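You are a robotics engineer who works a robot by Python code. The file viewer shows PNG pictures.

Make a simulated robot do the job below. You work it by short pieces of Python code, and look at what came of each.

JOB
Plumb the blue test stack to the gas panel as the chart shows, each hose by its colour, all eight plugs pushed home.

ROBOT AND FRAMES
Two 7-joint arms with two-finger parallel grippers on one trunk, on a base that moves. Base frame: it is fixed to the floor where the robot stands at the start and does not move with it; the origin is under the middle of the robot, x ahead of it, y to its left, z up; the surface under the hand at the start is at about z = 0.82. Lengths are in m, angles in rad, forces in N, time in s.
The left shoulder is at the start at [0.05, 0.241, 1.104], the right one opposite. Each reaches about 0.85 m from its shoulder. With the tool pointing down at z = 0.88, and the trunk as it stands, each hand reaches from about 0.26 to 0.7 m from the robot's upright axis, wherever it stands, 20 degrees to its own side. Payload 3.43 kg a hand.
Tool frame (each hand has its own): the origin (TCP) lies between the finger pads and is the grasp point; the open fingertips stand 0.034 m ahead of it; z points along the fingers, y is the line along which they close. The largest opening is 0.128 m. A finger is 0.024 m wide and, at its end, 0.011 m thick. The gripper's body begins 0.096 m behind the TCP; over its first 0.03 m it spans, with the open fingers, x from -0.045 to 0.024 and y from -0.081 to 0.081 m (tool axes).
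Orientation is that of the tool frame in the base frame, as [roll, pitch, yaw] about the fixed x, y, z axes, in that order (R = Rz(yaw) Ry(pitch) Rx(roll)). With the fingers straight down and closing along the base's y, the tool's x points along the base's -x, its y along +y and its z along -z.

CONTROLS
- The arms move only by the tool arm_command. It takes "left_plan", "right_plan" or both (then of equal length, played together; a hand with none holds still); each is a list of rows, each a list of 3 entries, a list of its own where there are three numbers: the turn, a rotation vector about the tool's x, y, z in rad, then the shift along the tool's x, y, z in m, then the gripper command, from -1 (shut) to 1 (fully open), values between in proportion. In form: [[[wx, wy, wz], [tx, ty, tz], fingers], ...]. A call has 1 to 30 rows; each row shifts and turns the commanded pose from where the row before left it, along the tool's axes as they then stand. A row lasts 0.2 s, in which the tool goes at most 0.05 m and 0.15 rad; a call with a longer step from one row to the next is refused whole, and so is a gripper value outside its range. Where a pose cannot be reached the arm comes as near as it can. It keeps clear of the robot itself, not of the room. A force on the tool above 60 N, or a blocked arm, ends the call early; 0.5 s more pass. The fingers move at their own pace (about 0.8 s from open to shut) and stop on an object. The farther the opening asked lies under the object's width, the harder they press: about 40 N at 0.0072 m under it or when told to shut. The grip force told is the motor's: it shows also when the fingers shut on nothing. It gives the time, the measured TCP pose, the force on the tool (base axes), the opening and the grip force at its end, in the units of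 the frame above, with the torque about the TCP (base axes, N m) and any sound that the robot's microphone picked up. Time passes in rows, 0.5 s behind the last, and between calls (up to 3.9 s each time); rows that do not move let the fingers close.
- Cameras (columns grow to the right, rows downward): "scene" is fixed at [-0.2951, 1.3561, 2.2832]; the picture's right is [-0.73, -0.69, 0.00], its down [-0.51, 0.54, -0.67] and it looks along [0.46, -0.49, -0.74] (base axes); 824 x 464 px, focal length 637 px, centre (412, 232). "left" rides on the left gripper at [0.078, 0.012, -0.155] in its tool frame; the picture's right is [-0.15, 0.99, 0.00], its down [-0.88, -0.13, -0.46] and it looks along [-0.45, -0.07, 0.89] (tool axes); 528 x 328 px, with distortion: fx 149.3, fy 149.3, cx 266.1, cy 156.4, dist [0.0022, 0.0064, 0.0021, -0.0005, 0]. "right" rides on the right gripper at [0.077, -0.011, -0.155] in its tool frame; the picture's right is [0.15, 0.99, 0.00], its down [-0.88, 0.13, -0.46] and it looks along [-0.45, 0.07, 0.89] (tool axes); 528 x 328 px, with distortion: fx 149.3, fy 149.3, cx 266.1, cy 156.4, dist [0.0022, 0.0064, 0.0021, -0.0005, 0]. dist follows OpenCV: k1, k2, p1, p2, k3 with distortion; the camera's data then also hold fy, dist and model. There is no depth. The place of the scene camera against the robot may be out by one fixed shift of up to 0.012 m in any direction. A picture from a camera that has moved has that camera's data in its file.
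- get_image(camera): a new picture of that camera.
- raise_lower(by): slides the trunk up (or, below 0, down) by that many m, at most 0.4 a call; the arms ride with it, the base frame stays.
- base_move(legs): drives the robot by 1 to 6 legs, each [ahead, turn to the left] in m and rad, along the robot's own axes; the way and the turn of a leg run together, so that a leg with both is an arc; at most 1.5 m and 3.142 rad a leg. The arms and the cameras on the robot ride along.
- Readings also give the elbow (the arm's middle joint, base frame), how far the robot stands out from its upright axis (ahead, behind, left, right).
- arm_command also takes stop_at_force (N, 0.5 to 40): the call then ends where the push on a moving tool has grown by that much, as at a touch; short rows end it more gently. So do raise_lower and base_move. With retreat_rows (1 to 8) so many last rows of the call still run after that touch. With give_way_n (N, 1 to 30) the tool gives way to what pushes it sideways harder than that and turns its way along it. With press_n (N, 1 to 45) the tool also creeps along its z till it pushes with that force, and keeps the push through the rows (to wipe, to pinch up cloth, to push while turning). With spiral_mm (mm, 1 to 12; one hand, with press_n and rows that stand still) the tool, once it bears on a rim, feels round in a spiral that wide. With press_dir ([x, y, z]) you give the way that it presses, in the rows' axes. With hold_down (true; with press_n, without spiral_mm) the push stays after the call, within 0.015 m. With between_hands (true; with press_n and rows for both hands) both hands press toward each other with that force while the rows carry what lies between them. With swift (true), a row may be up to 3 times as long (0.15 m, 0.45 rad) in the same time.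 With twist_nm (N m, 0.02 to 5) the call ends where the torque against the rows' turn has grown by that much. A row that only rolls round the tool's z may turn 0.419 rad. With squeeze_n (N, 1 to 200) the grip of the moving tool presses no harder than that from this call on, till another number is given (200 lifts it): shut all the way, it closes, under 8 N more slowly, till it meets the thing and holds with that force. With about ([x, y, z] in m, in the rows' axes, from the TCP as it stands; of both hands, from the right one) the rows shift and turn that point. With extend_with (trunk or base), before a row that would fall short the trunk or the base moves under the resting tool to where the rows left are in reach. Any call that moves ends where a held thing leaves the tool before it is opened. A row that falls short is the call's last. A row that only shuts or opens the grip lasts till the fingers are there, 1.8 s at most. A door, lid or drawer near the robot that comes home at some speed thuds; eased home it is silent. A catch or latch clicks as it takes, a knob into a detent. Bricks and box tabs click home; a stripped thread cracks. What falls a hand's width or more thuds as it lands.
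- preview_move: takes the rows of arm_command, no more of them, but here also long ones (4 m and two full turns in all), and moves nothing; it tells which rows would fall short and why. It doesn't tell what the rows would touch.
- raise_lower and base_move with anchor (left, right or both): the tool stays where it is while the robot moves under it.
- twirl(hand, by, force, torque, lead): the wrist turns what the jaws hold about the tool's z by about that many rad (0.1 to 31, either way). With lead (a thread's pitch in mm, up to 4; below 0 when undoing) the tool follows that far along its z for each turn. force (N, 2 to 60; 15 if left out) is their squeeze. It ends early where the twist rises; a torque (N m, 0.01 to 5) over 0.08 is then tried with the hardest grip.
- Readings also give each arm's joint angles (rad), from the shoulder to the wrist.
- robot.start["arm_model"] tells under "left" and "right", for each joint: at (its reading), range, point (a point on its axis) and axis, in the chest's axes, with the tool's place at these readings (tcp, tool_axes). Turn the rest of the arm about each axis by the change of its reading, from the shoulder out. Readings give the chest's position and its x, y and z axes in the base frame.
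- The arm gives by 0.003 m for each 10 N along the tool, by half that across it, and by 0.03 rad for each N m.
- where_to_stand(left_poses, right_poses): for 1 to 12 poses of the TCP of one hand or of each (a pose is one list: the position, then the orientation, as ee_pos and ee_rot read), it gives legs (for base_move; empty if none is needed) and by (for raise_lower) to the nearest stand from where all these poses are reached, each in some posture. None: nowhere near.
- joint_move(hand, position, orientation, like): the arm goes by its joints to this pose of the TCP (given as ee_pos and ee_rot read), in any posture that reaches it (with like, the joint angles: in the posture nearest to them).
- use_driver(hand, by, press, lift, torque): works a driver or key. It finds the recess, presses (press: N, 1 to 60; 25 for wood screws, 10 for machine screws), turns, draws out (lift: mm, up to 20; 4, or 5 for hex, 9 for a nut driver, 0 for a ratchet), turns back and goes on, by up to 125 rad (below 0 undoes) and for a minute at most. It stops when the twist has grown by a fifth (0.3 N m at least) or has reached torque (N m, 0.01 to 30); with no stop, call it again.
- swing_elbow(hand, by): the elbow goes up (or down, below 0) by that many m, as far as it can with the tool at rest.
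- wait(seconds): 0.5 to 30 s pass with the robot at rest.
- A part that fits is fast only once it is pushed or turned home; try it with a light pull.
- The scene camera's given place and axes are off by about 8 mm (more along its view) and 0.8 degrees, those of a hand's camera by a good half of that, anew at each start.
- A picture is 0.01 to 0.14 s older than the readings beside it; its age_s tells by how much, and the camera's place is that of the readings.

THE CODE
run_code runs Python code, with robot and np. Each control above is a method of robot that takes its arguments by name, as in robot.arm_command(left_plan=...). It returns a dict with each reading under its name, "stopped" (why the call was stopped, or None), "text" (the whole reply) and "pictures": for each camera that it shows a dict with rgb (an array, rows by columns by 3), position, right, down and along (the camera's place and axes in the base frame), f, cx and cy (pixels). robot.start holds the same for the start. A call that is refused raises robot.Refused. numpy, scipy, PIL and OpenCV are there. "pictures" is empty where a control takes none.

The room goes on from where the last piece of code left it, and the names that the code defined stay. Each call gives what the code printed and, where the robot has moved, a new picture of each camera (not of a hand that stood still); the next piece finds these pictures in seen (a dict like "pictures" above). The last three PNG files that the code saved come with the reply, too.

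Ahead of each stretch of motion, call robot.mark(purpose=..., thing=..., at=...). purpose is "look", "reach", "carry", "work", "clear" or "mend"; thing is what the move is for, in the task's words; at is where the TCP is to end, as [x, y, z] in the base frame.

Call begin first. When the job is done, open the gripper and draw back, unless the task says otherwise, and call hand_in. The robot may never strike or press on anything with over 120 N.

Request:
begin()

```text
The code runs in /workdir/runs/start0.
time_s: 0.0
left_ee_pos: [0.204, 0.3124, 1.2423]
left_ee_rot: [3.142, 0.0, 3.141]
left_contact_force: [0.0, -0.2, 0.5]
left_moment: [0.01, 0.01, -0.01]
left_gripper_width: 0.1279
left_grasp_force: 0.1
left_joint angles: [0.408, 2.44, 0.415, 1.801, -0.436, 2.011, -2.623]
left_elbow: [-0.0291, 0.435, 1.3318]
right_ee_pos: [0.3722, 0.0084, 1.2268]
right_ee_rot: [3.139, 0.0, -3.14]
right_contact_force: [-0.1, -1.0, 0.1]
right_moment: [-0.03, 0.0, -0.01]
right_gripper_width: 0.128
right_grasp_force: 0.0
right_joint angles: [2.353, 0.049, -1.468, 1.079, -0.89, 2.011, -1.909]
right_elbow: [0.2663, -0.238, 1.3263]
trunk travel left (down, up): [-0.275, 0.126]
robot x, y, heading: [0.003, 0.0034, -0.0]
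stands out: [0.417, 0.28, 0.508, 0.301]
chest position: [-0.0004, 0.001, 1.1038]
chest axes: [[1.0, 0.0, 0.0], [0.0, 1.0, 0.0], [0.0, 0.0, 1.0]]
at 0 s; pictures: scene, right, left
```

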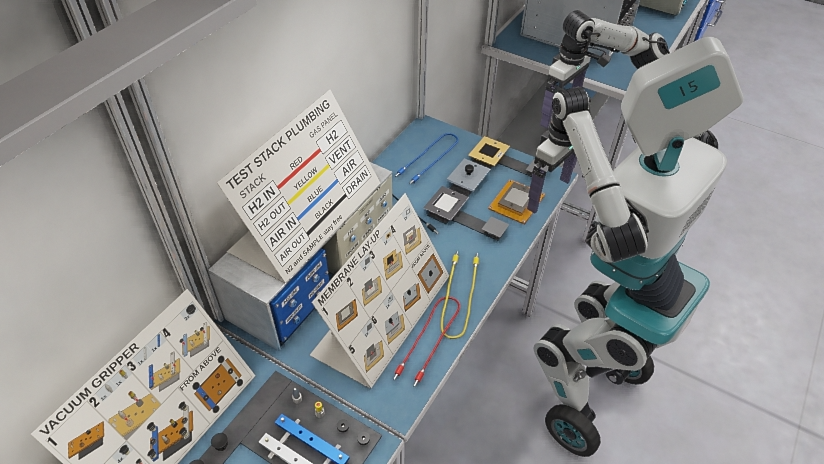

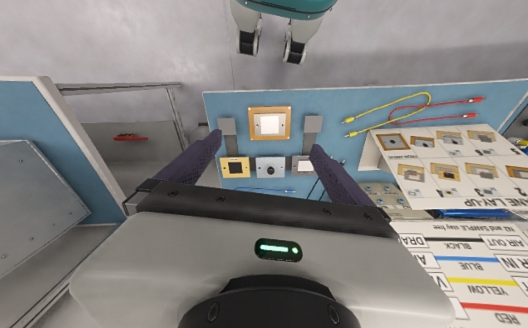

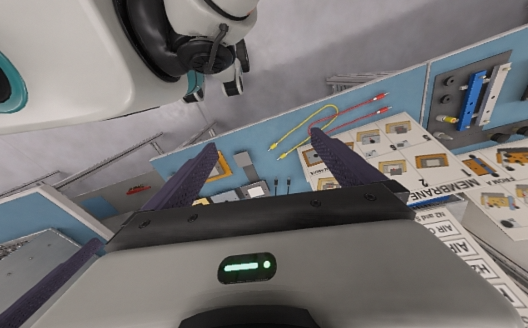

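```python
from PIL import Image
import cv2, json
print(robot.start.keys())
P=robot.start['pictures']
for k,v in P.items():
    print(k,{a:b for a,b in v.items() if a!='rgb'})
def save(img,name,box=None,s=3):
    im=Image.fromarray(img)
    if box: im=im.crop(box)
    im=im.resize((int(im.width*s),int(im.height*s)),Image.LANCZOS); im.save(name)
save(P['scene']['rgb'],'a.png',(190,70,560,410),4)
save(P['right']['rgb'],'b.png',(180,60,528,328),4)
save(P['left']['rgb'],'c.png',(130,30,528,300),4)
print(robot.start['arm_model'])
print(robot.start['text'])
```

```text
dict_keys(['stopped', 'text', 'time_s', 'left_ee_pos', 'left_ee_rot', 'left_contact_force', 'left_moment', 'left_gripper_width', 'left_grasp_force', 'left_joint angles', 'left_elbow', 'right_ee_pos', 'right_ee_rot', 'right_contact_force', 'right_moment', 'right_gripper_width', 'right_grasp_force', 'right_joint angles', 'right_elbow', 'trunk travel left (down, up)', 'robot x, y, heading', 'stands out', 'chest position', 'chest axes', 'pictures', 'arm_model'])
scene {'position': array([-0.2951,  1.3561,  2.2832]), 'right': array([-0.7286, -0.685 ,  0.    ]), 'down': array([-0.5078,  0.5401, -0.6711]), 'along': array([ 0.4597, -0.4889, -0.7414]), 'f': 637.4, 'cx': 412.0, 'cy': 232.0, 'age_s': 0.083}
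right {'position': array([ 0.2956, -0.0029,  1.3811]), 'right': array([-1.469e-01,  9.891e-01,  4.000e-04]), 'down': array([0.8799, 0.1305, 0.4568]), 'along': array([ 0.4519,  0.0674, -0.8895]), 'f': 149.3, 'cx': 266.1, 'cy': 156.4, 'fy': 149.3, 'dist': array([ 0.0022,  0.0064,  0.0021, -0.0005,  0.    ]), 'model': 'radial', 'age_s': 0.097}
left {'position': array([0.1261, 0.3222, 1.3959]), 'right': array([1.460e-01, 9.893e-01, 8.000e-04]), 'down': array([ 0.881 , -0.1305,  0.4548]), 'along': array([ 0.45  , -0.0657, -0.8906]), 'f': 149.3, 'cx': 266.1, 'cy': 156.4, 'fy': 149.3, 'dist': array([ 0.0022,  0.0064,  0.0021, -0.0005,  0.    ]), 'model': 'radial', 'age_s': 0.111}
{'left': {'at': [0.40806, 2.44032, 0.41521, 1.8017, -0.43563, 2.00992, -2.62375], 'range': [[-1.15192, 2.96706], [-0.40143, 2.56563], [-2.56563, 2.56563], [0.03491, 2.51327], [-2.86234, 2.86234], [-2.00713, 2.00713], [-3.00197, 3.00197]], 'point': [[0.05, 0.1767, 0.0], [0.05, 0.2411, 0.0], [0.0218, 0.3012, 0.0652], [-0.0293, 0.435, 0.2294], [0.0437, 0.4032, 0.2867], [0.2041, 0.3119, 0.3735], [0.2042, 0.3119, 0.3185]], 'axis': [[0.0, -1.0, 0.0], [0.9179, 0.0, 0.3969], [0.3032, -0.6453, -0.7012], [0.6046, 0.6991, -0.3819], [-0.7865, 0.4477, -0.4255], [0.4947, 0.8691, 0.0], [-0.0003, 0.0002, 1.0]], 'slides': [False, False, False, False, False, False, False], 'tcp': [0.2042, 0.3118, 0.1375], 'tool_axes': [[-1.0, -0.0003, -0.0003], [-0.0003, 1.0, -0.0002], [0.0003, -0.0002, -1.0]]}, 'right': {'at': [2.35235, 0.048, -1.46782, 1.07879, -0.88959, 2.00992, -1.91009], 'range': [[-1.15192, 2.96706], [-0.40143, 2.56563], [-2.56563, 2.56563], [0.03491, 2.51327], [-2.86234, 2.86234], [-2.00713, 2.00713], [-3.00197, 3.00197]], 'point': [[0.05, -0.1768, 0.0], [0.05, -0.2412, 0.0], [0.1159, -0.2456, 0.0654], [0.269, -0.2362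, 0.2202], [0.3108, -0.1645, 0.2726], [0.3722, 0.0095, 0.3595], [0.3722, 0.0096, 0.3045]], 'axis': [[0.0, -1.0, 0.0], [0.7043, 0.0, -0.7099], [0.709, -0.048, 0.7035], [-0.7041, -0.1027, 0.7026], [0.301, 0.853, 0.4264], [-0.943, 0.3328, -0.0001], [0.0005, 0.0012, -1.0]], 'slides': [False, False, False, False, False, False, False], 'tcp': [0.3723, 0.0098, 0.1235], 'tool_axes': [[-1.0, 0.0, -0.0005], [0.0, 1.0, 0.0012], [0.0005, 0.0012, -1.0]]}}
time_s: 0.0
left_ee_pos: [0.204, 0.3124, 1.2423]
left_ee_rot: [3.142, 0.0, 3.141]
left_contact_force: [0.0, -0.2, 0.5]
left_moment: [0.01, 0.01, -0.01]
left_gripper_width: 0.1279
left_grasp_force: 0.1
left_joint angles: [0.408, 2.44, 0.415, 1.801, -0.436, 2.011, -2.623]
left_elbow: [-0.0291, 0.435, 1.3318]
right_ee_pos: [0.3722, 0.0084, 1.2268]
right_ee_rot: [3.139, 0.0, -3.14]
right_contact_force: [-0.1, -1.0, 0.1]
right_moment: [-0.03, 0.0, -0.01]
right_gripper_width: 0.128
right_grasp_force: 0.0
right_joint angles: [2.353, 0.049, -1.468, 1.079, -0.89, 2.011, -1.909]
right_elbow: [0.2663, -0.238, 1.3263]
trunk travel left (down, up): [-0.275, 0.126]
robot x, y, heading: [0.003, 0.0034, -0.0]
stands out: [0.417, 0.28, 0.508, 0.301]
chest position: [-0.0004, 0.001, 1.1038]
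chest axes: [[1.0, 0.0, 0.0], [0.0, 1.0, 0.0], [0.0, 0.0, 1.0]]
at 0 s; pictures: a.png, b.png, c.png
```

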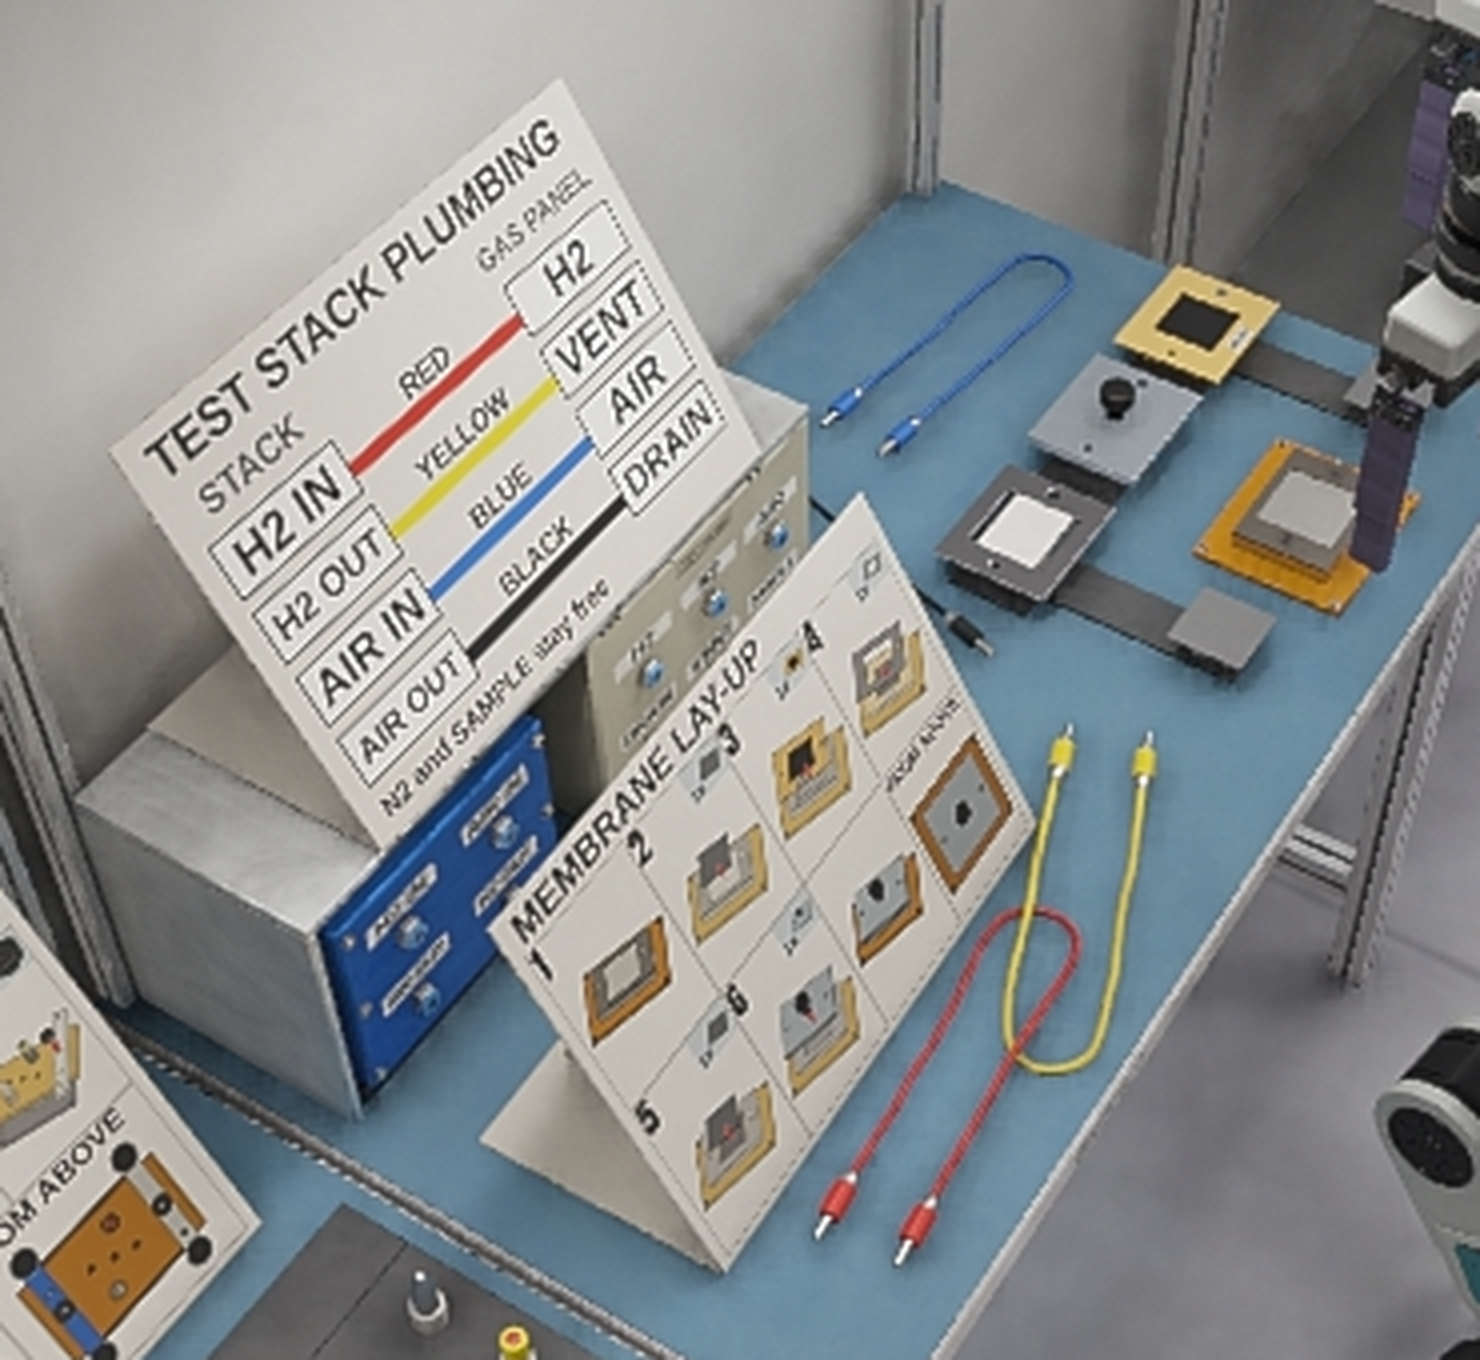

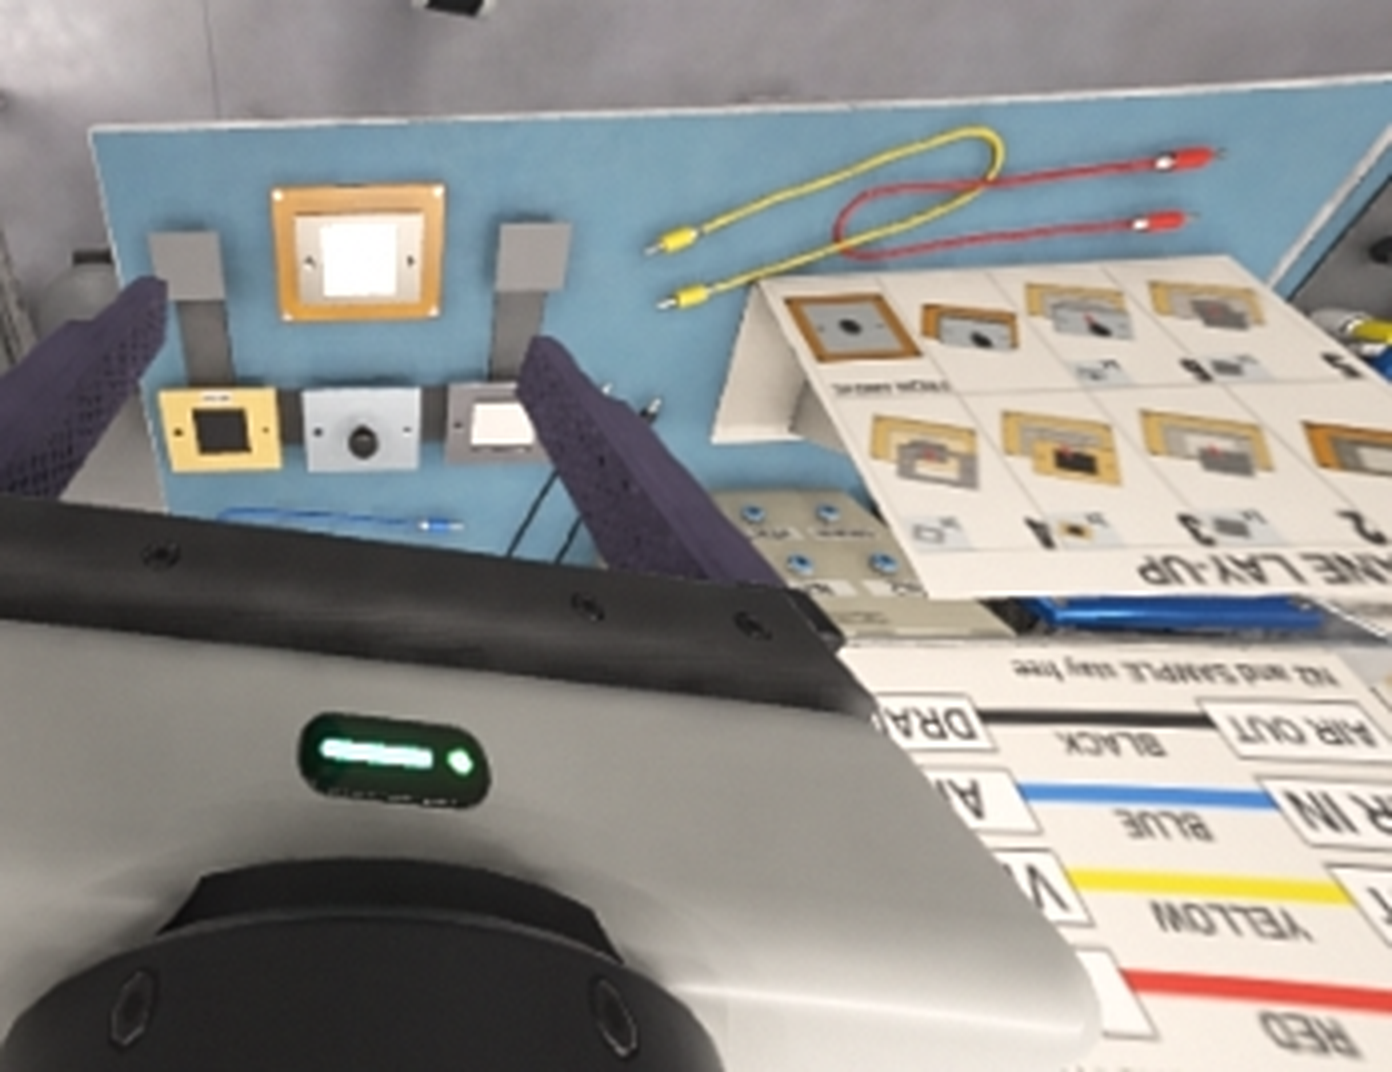

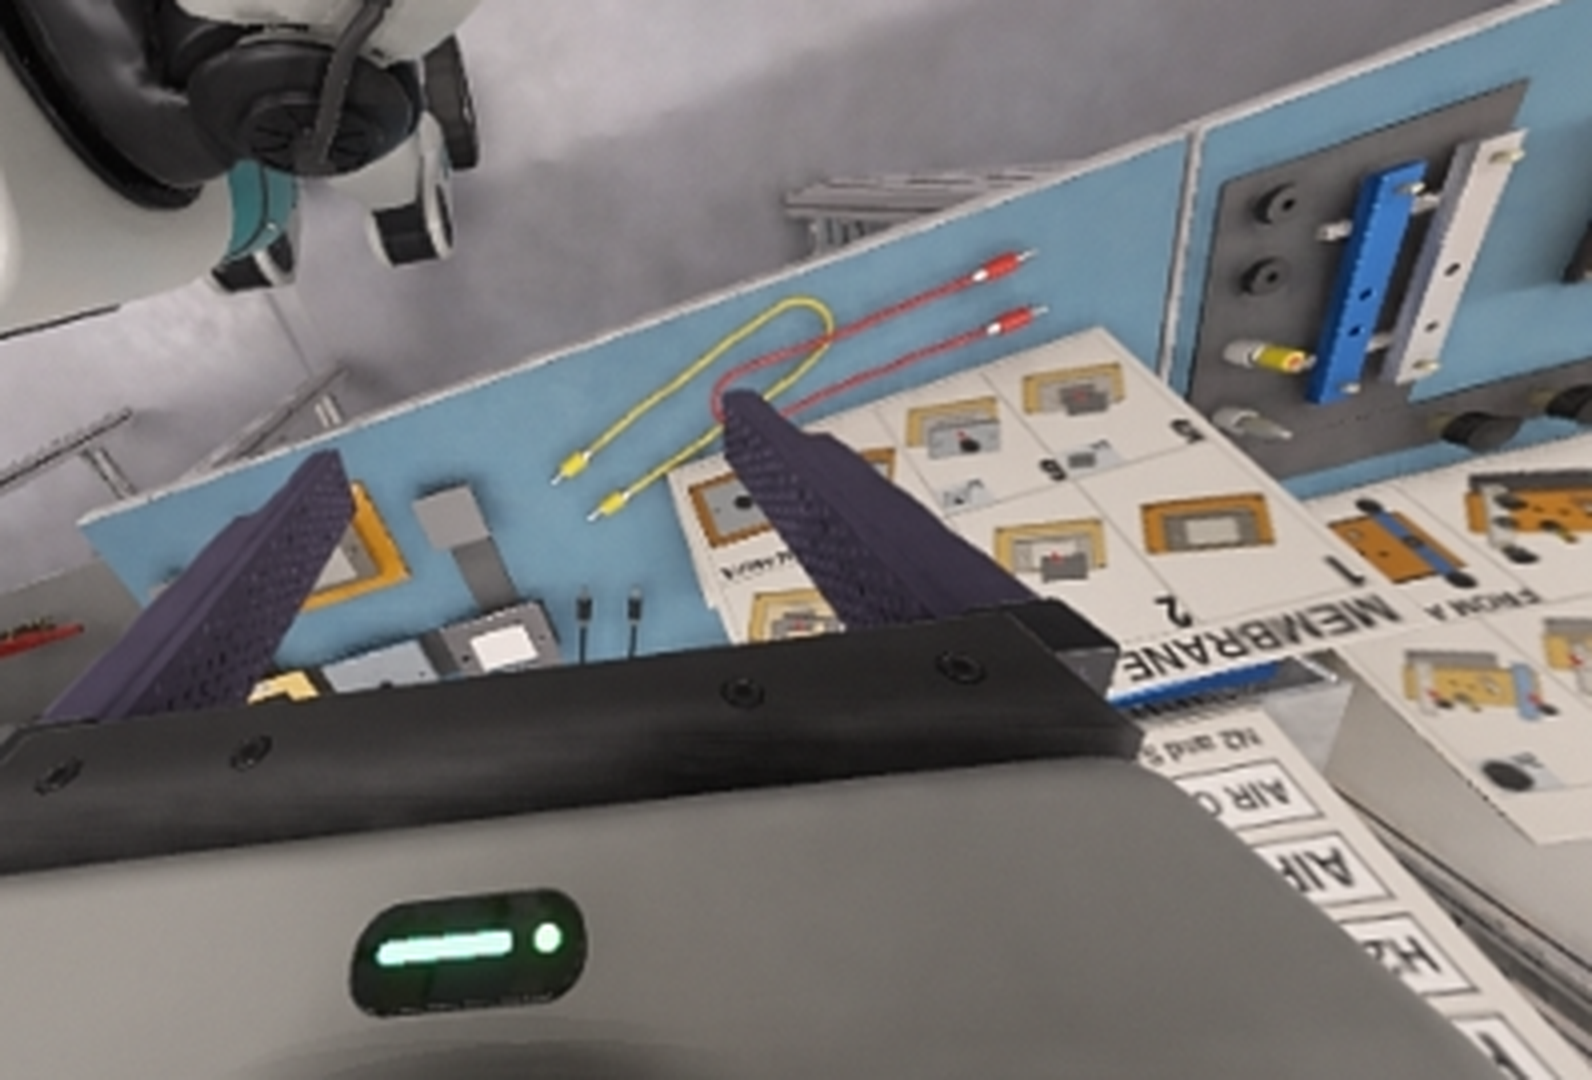

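```python
from scipy.spatial.transform import Rotation as Rot
def avgimg(cam,n=6):
    L=[robot.get_image(camera=cam) for i in range(n)]
    p=dict(L[-1]['pictures'][cam]); 
    p['rgb']=np.clip(np.mean([l['pictures'][cam]['rgb'].astype(float) for l in L],0),0,255).astype(np.uint8)
    return p
def ray(p,u,v):
    if 'dist' in p and p['dist'] is not None:
        K=np.array([[p['f'],0,p['cx']],[0,p.get('fy',p['f']),p['cy']],[0,0,1.]])
        x,y=cv2.undistortPoints(np.array([[[u,v]]],float),K,np.array(p['dist'],float))[0,0]
    else: x,y=(u-p['cx'])/p['f'],(v-p['cy'])/p['f']
    d=x*np.array(p['right'])+y*np.array(p['down'])+np.array(p['along'])
    return np.array(p['position']),d/np.linalg.norm(d)
def onplane(p,u,v,val,ax=2):
    o,d=ray(p,u,v); return o+d*(val-o[ax])/d[ax]
def proj(p,X):
    X=np.atleast_2d(X)-np.array(p['position'])
    c=np.stack([X@p['right'],X@p['down'],X@p['along']],1)
    K=np.array([[p['f'],0,p['cx']],[0,p.get('fy',p['f']),p['cy']],[0,0,1.]])
    return cv2.projectPoints(c.astype(float),np.zeros(3),np.zeros(3),K,np.array(p.get('dist',np.zeros(5)),float))[0][:,0]
def tri(*obs):
    A=np.zeros((3,3));b=np.zeros(3);R=[]
    for p,u,v in obs:
        o,d=ray(p,u,v);M=np.eye(3)-np.outer(d,d);A+=M;b+=M@o;R.append((o,M))
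    X=np.linalg.solve(A,b)
    return X,[round(float(np.linalg.norm(M@(X-o))),4) for o,M in R]
from PIL import ImageDraw
def zoom(p,name,box,s=6,grid=10,pts=None,gain=1.0):
    img=p['rgb'] if isinstance(p,dict) else p
    if gain!=1: img=(255*np.clip(img/255.,0,1)**(1/gain)).astype(np.uint8)
    im=Image.fromarray(img).crop(box); im=im.resize((int(im.width*s),int(im.height*s)),Image.BICUBIC)
    d=ImageDraw.Draw(im)
    if grid:
        for u in range((box[0]//grid+1)*grid,box[2],grid):
            x=(u-box[0]+.5)*s; d.line([x,0,x,8],fill=(255,0,255)); d.text((x+2,8),str(u),fill=(255,0,255))
        for v in range((box[1]//grid+1)*grid,box[3],grid):
            y=(v-box[1]+.5)*s; d.line([0,y,8,y],fill=(255,0,255)); d.text((10,y-5),str(v),fill=(255,0,255))
    if pts is not None:
        for u,v in pts:
            x=(u-box[0]+.5)*s;y=(v-box[1]+.5)*s
            d.line([x-5,y,x+5,y],fill=(0,255,0)); d.line([x,y-5,x,y+5],fill=(0,255,0))
    im.save(name)
np.set_printoptions(precision=4,suppress=True)
S0=avgimg('scene',8);R0=avgimg('right',6);L0=avgimg('left',6)
zoom(S0,'a.png',(255,225,375,355),10)
zoom(S0,'b.png',(325,160,455,280),10)
zoom(R0,'c.png',(300,140,528,230),7)
```

```text
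at 0 s; pictures: a.png, b.png, c.png
```

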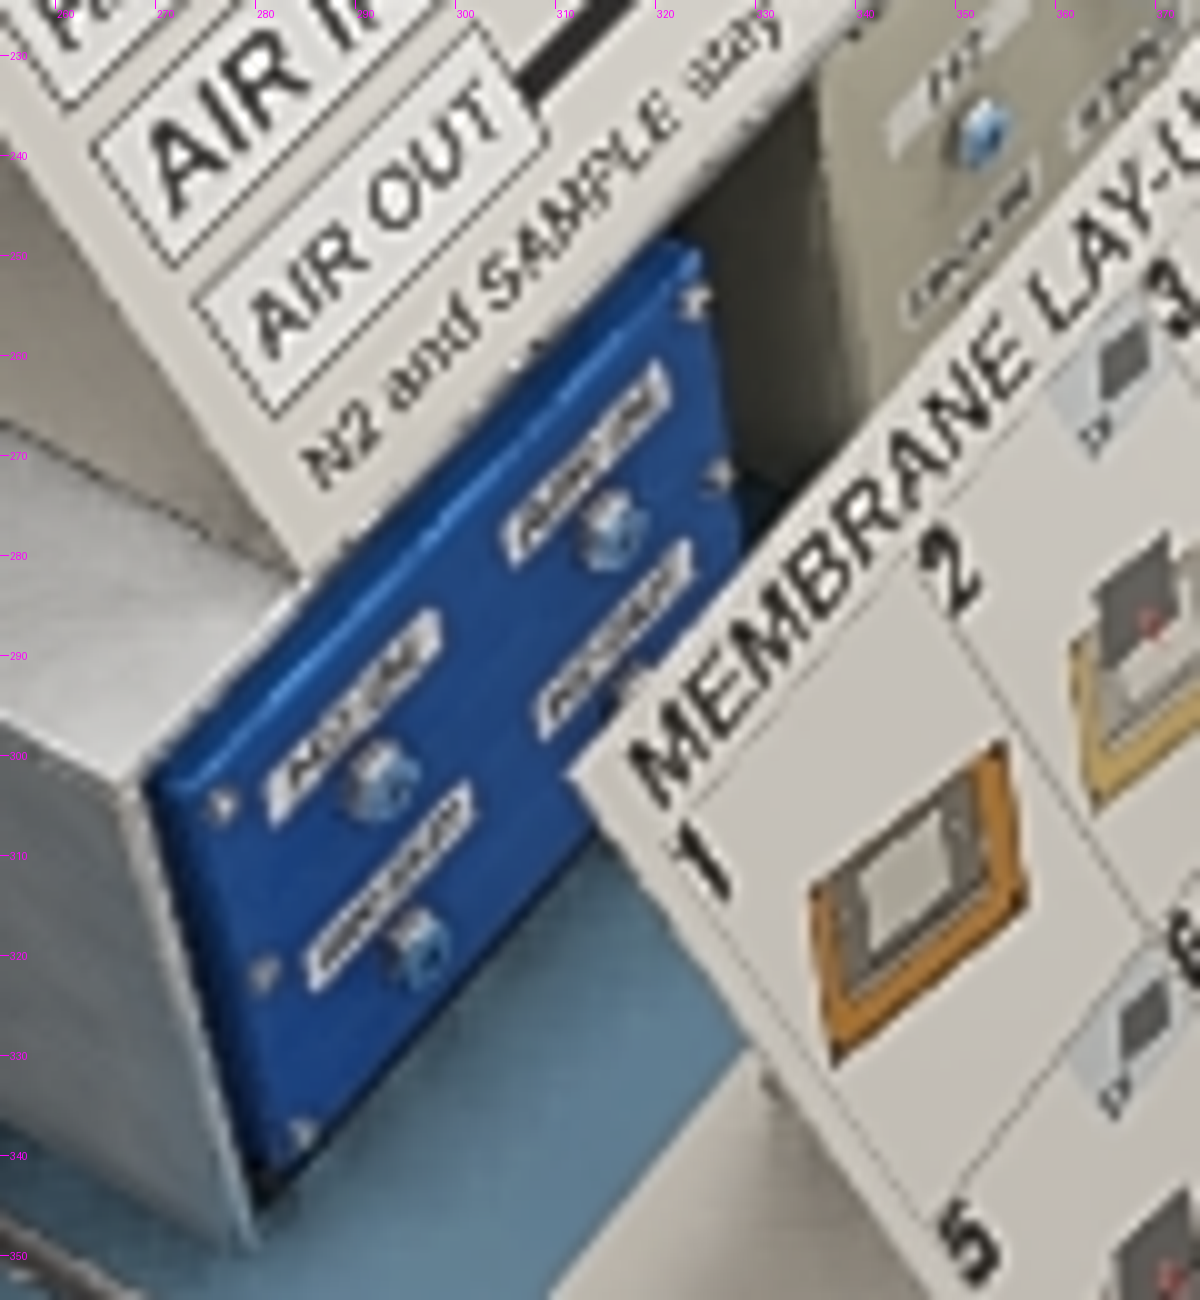

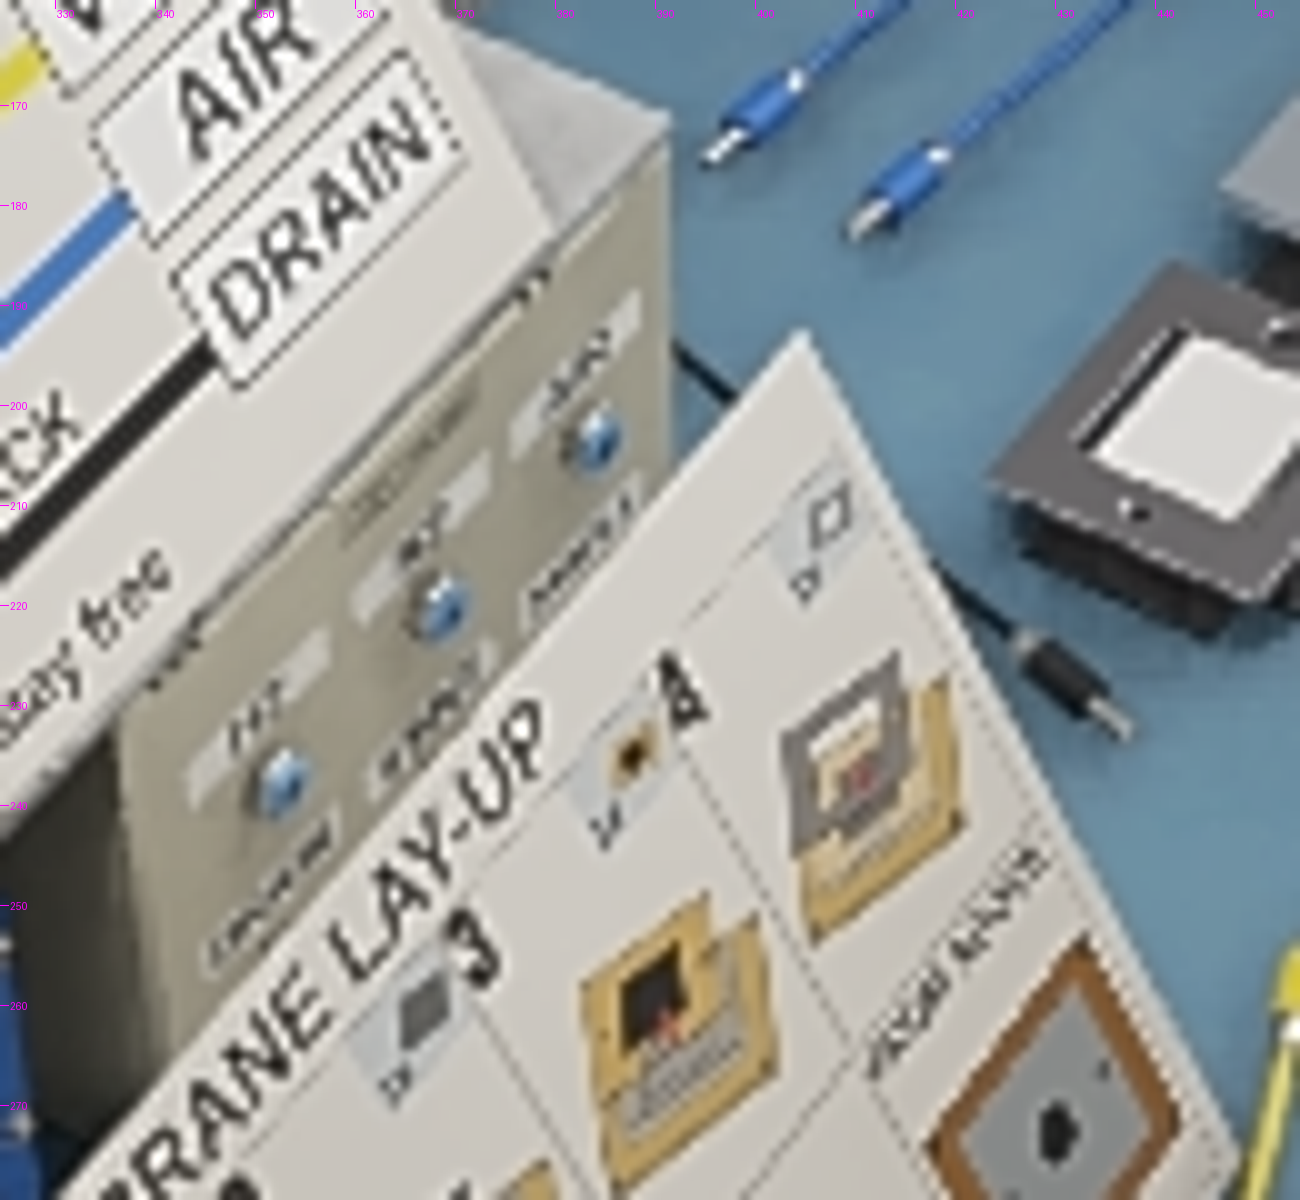

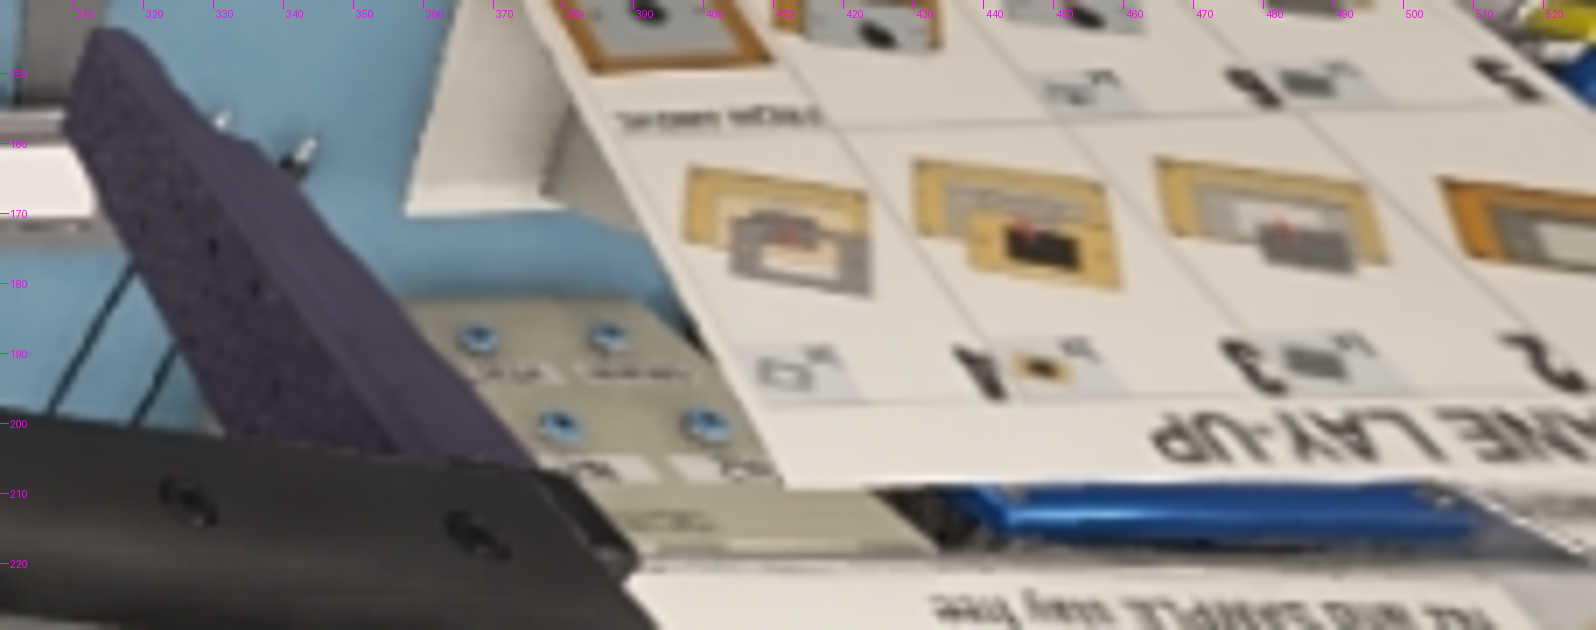

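```python
zoom(R0,'a.png',(330,80,528,160),8)
zoom(S0,'b.png',(360,235,500,400),8)
zoom(L0,'c.png',(255,80,455,215),8)
def T(n,*o): X,e=tri(*o); print(n,X,e); return X
T('chart TR',(S0,404.5,192.5),(R0,411.5,209))
T('H2',(S0,352.7,238.3),(R0,400.7,200.3))
T('N2',(S0,368.5,220.4),(R0,379.7,200.2))
for n,u,v in [('chart BR',448.5,276.5),('chart BL',371,388),('foot BL',310,355),('stack BL',280,349),('stack blue BL',281.5,344.5),('blue1 tip',395,175.5),('blue2 tip',409.5,183),('black tip',437,232.5)]:
    print(n,onplane(S0,u,v,0.82))
for n,u,v in [('foot',357.5,170),('panel base',389,182.3),('panel base',360,182.3)]:
    print(n,onplane(R0,u,v,0.82))
```

```text
chart TR [0.5686 0.4632 1.0648] [0.0052, 0.0052]
H2 [0.6472 0.5961 0.9262] [0.0045, 0.0045]
N2 [0.6633 0.5167 0.9248] [0.0063, 0.0063]
chart BR [0.415  0.4458 0.82  ]
chart BL [0.3225 0.851  0.82  ]
foot BL [0.5085 0.894  0.82  ]
stack BL [0.5805 0.9366 0.82  ]
stack blue BL [0.5885 0.925  0.82  ]
blue1 tip [0.8296 0.2435 0.82  ]
blue2 tip [0.7689 0.2367 0.82  ]
black tip [0.5544 0.3398 0.82  ]
foot [0.5876 0.4496 0.82  ]
panel base [0.6292 0.6202 0.82  ]
panel base [0.6495 0.4891 0.82  ]
at 0 s; pictures: a.png, b.png, c.png
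```

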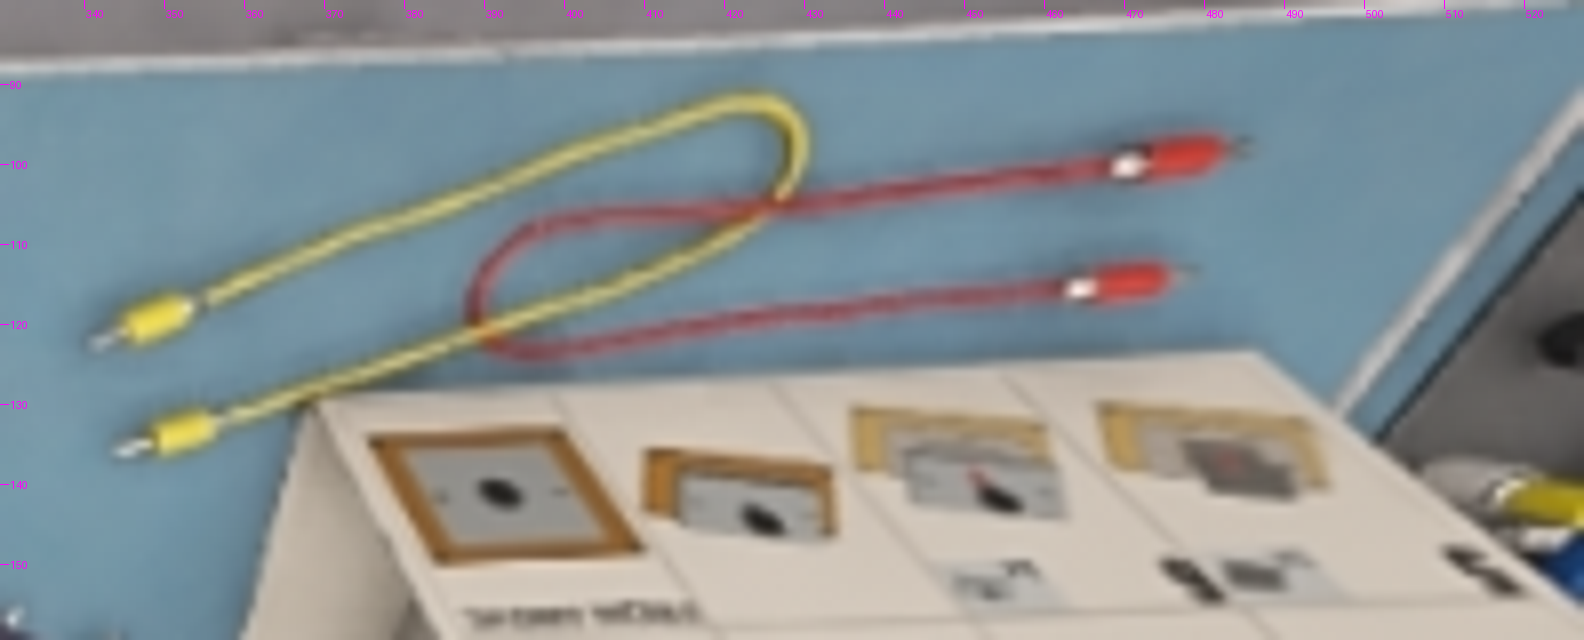

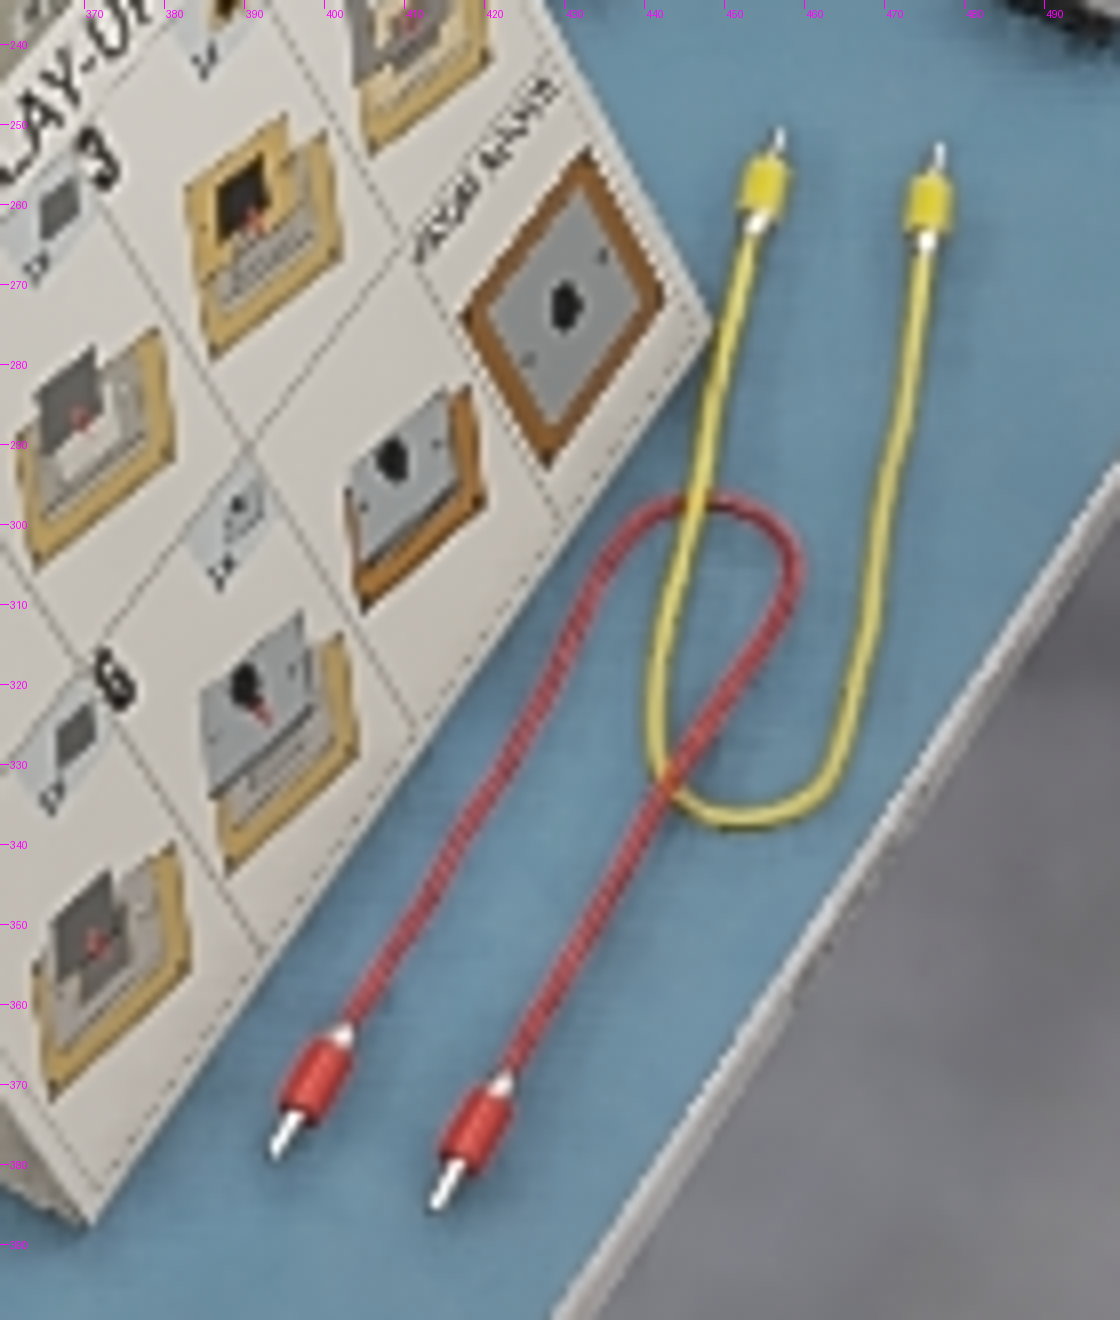

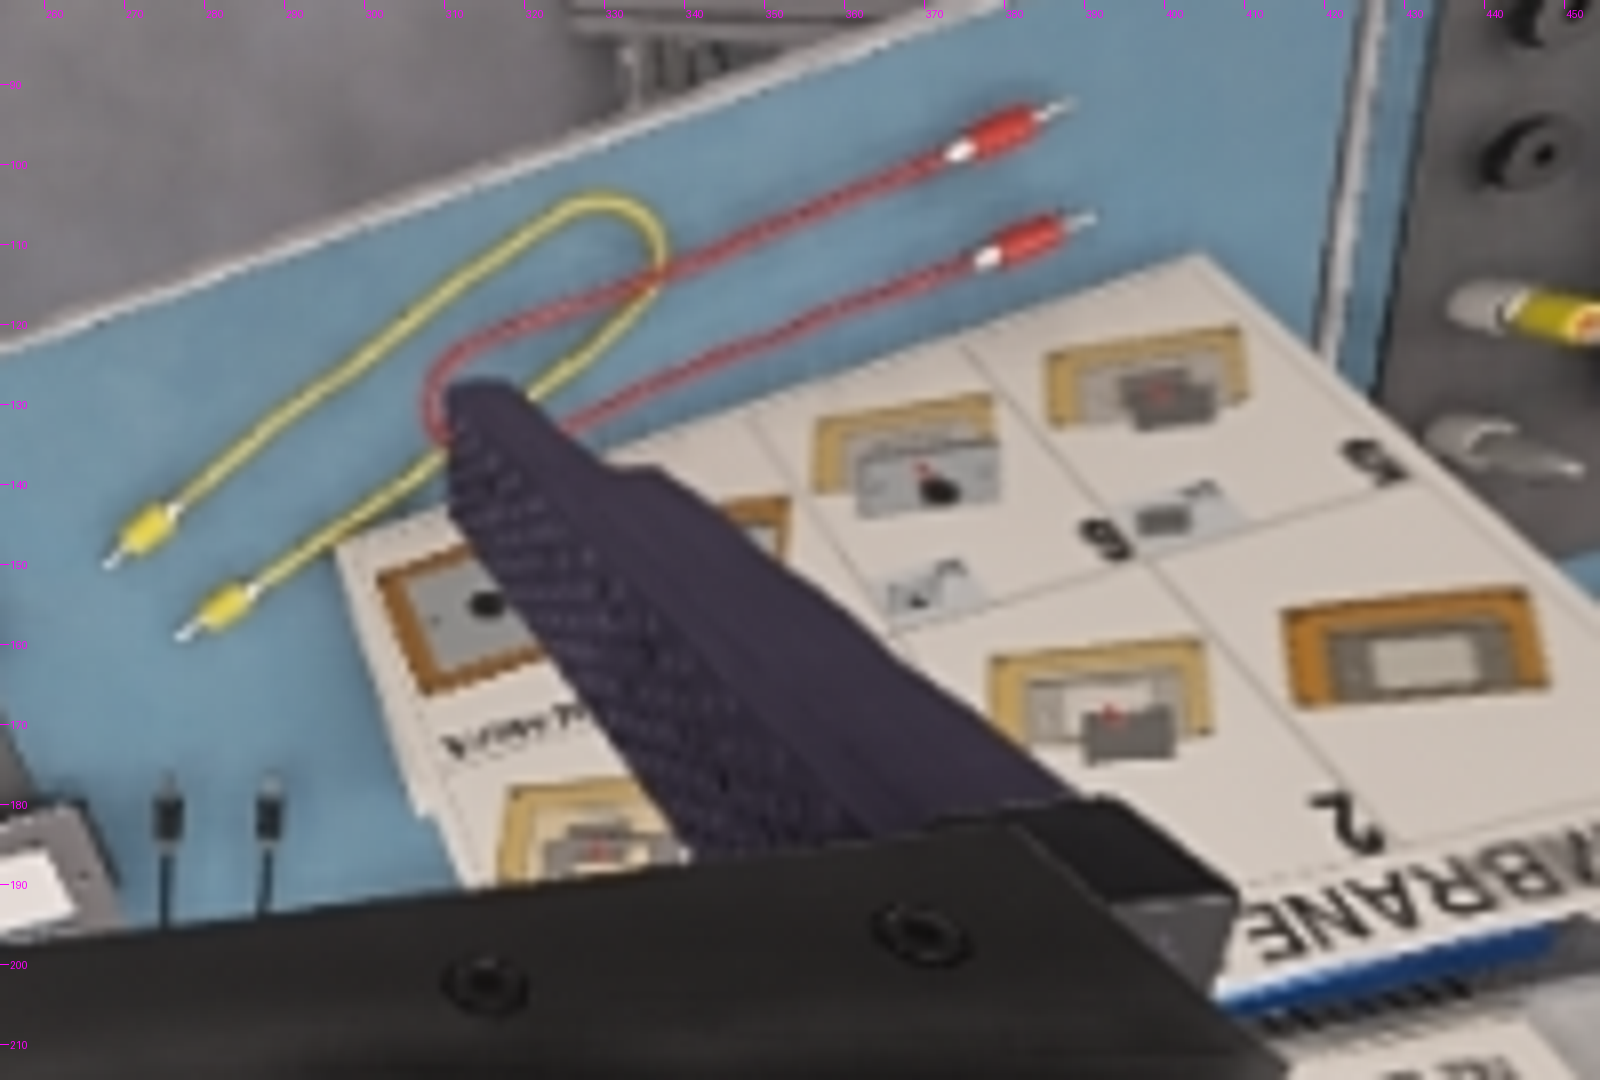

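```python
T('chart BR',(S0,448.7,275.5),(R0,368.3,129.3),(L0,296.3,147.3))
T('chart BL',(S0,370.8,387.7),(R0,486.7,123.3),(L0,404.5,111.3))
T('yel1 body',(S0,455,257.7),(R0,352.3,133.3),(L0,282.5,155.7))
T('yel2 body',(S0,475.4,260),(R0,349,119.2),(L0,272.6,145.4))
T('red1 body',(S0,398.7,369.3),(R0,470.8,114.7),(L0,383.5,109.2))
T('red2 body',(S0,418.8,375.8),(R0,477.5,98.8),(L0,380,95.6))
T('black1 body',(S0,430.5,227.2),(L0,275.4,181.2))
def ortho(p,xr,yr,z,res=0.001,name='a.png'):
    xs=np.arange(xr[1],xr[0],-res);ys=np.arange(yr[1],yr[0],-res)
    X,Y=np.meshgrid(xs,ys,indexing='ij')
    uv=proj(p,np.stack([X.ravel(),Y.ravel(),np.full(X.size,z)],1)).reshape(X.shape+(2,)).astype(np.float32)
    im=Image.fromarray(cv2.remap(p['rgb'],uv[...,0],uv[...,1],cv2.INTER_CUBIC));d=ImageDraw.Draw(im)
    st=0.1 if res>=0.0006 else 0.02
    for x in np.arange(np.ceil(xr[0]/st)*st,xr[1],st):
        r=(xr[1]-x)/res; d.line([0,r,15,r],fill=(255,0,255)); d.text((17,r-5),'%.2f'%x,fill=(255,0,255))
        for y in np.arange(np.ceil(yr[0]/st)*st,yr[1],st):
            c=(yr[1]-y)/res; d.line([c-3,r,c+3,r],fill=(255,0,255)); d.line([c,r-3,c,r+3],fill=(255,0,255))
    for y in np.arange(np.ceil(yr[0]/st)*st,yr[1],st):
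        c=(yr[1]-y)/res; d.text((c,2),'%.2f'%y,fill=(255,0,255))
    im.save(name)
ortho(S0,(0.1,1.1),(-0.35,1.3),0.82,0.001,'a.png')
ortho(R0,(0.1,1.1),(-0.35,1.3),0.82,0.001,'b.png')
zoom(S0,'c.png',(500,0,824,464),3)
```

```text
chart BR [0.4146 0.4248 0.7962] [0.0138, 0.0063, 0.0129]
chart BL [0.3219 0.8439 0.8017] [0.0087, 0.0044, 0.0122]
yel1 body [0.4409 0.3629 0.8038] [0.0154, 0.0088, 0.0138]
yel2 body [0.3879 0.3267 0.8047] [0.0179, 0.0081, 0.0166]
red1 body [0.3016 0.7586 0.8073] [0.0115, 0.0032, 0.0135]
red2 body [0.2496 0.736  0.8083] [0.0122, 0.0036, 0.0144]
black1 body [0.6097 0.3004 0.7598] [0.0091, 0.0091]
at 0 s; pictures: a.png, b.png, c.png
```

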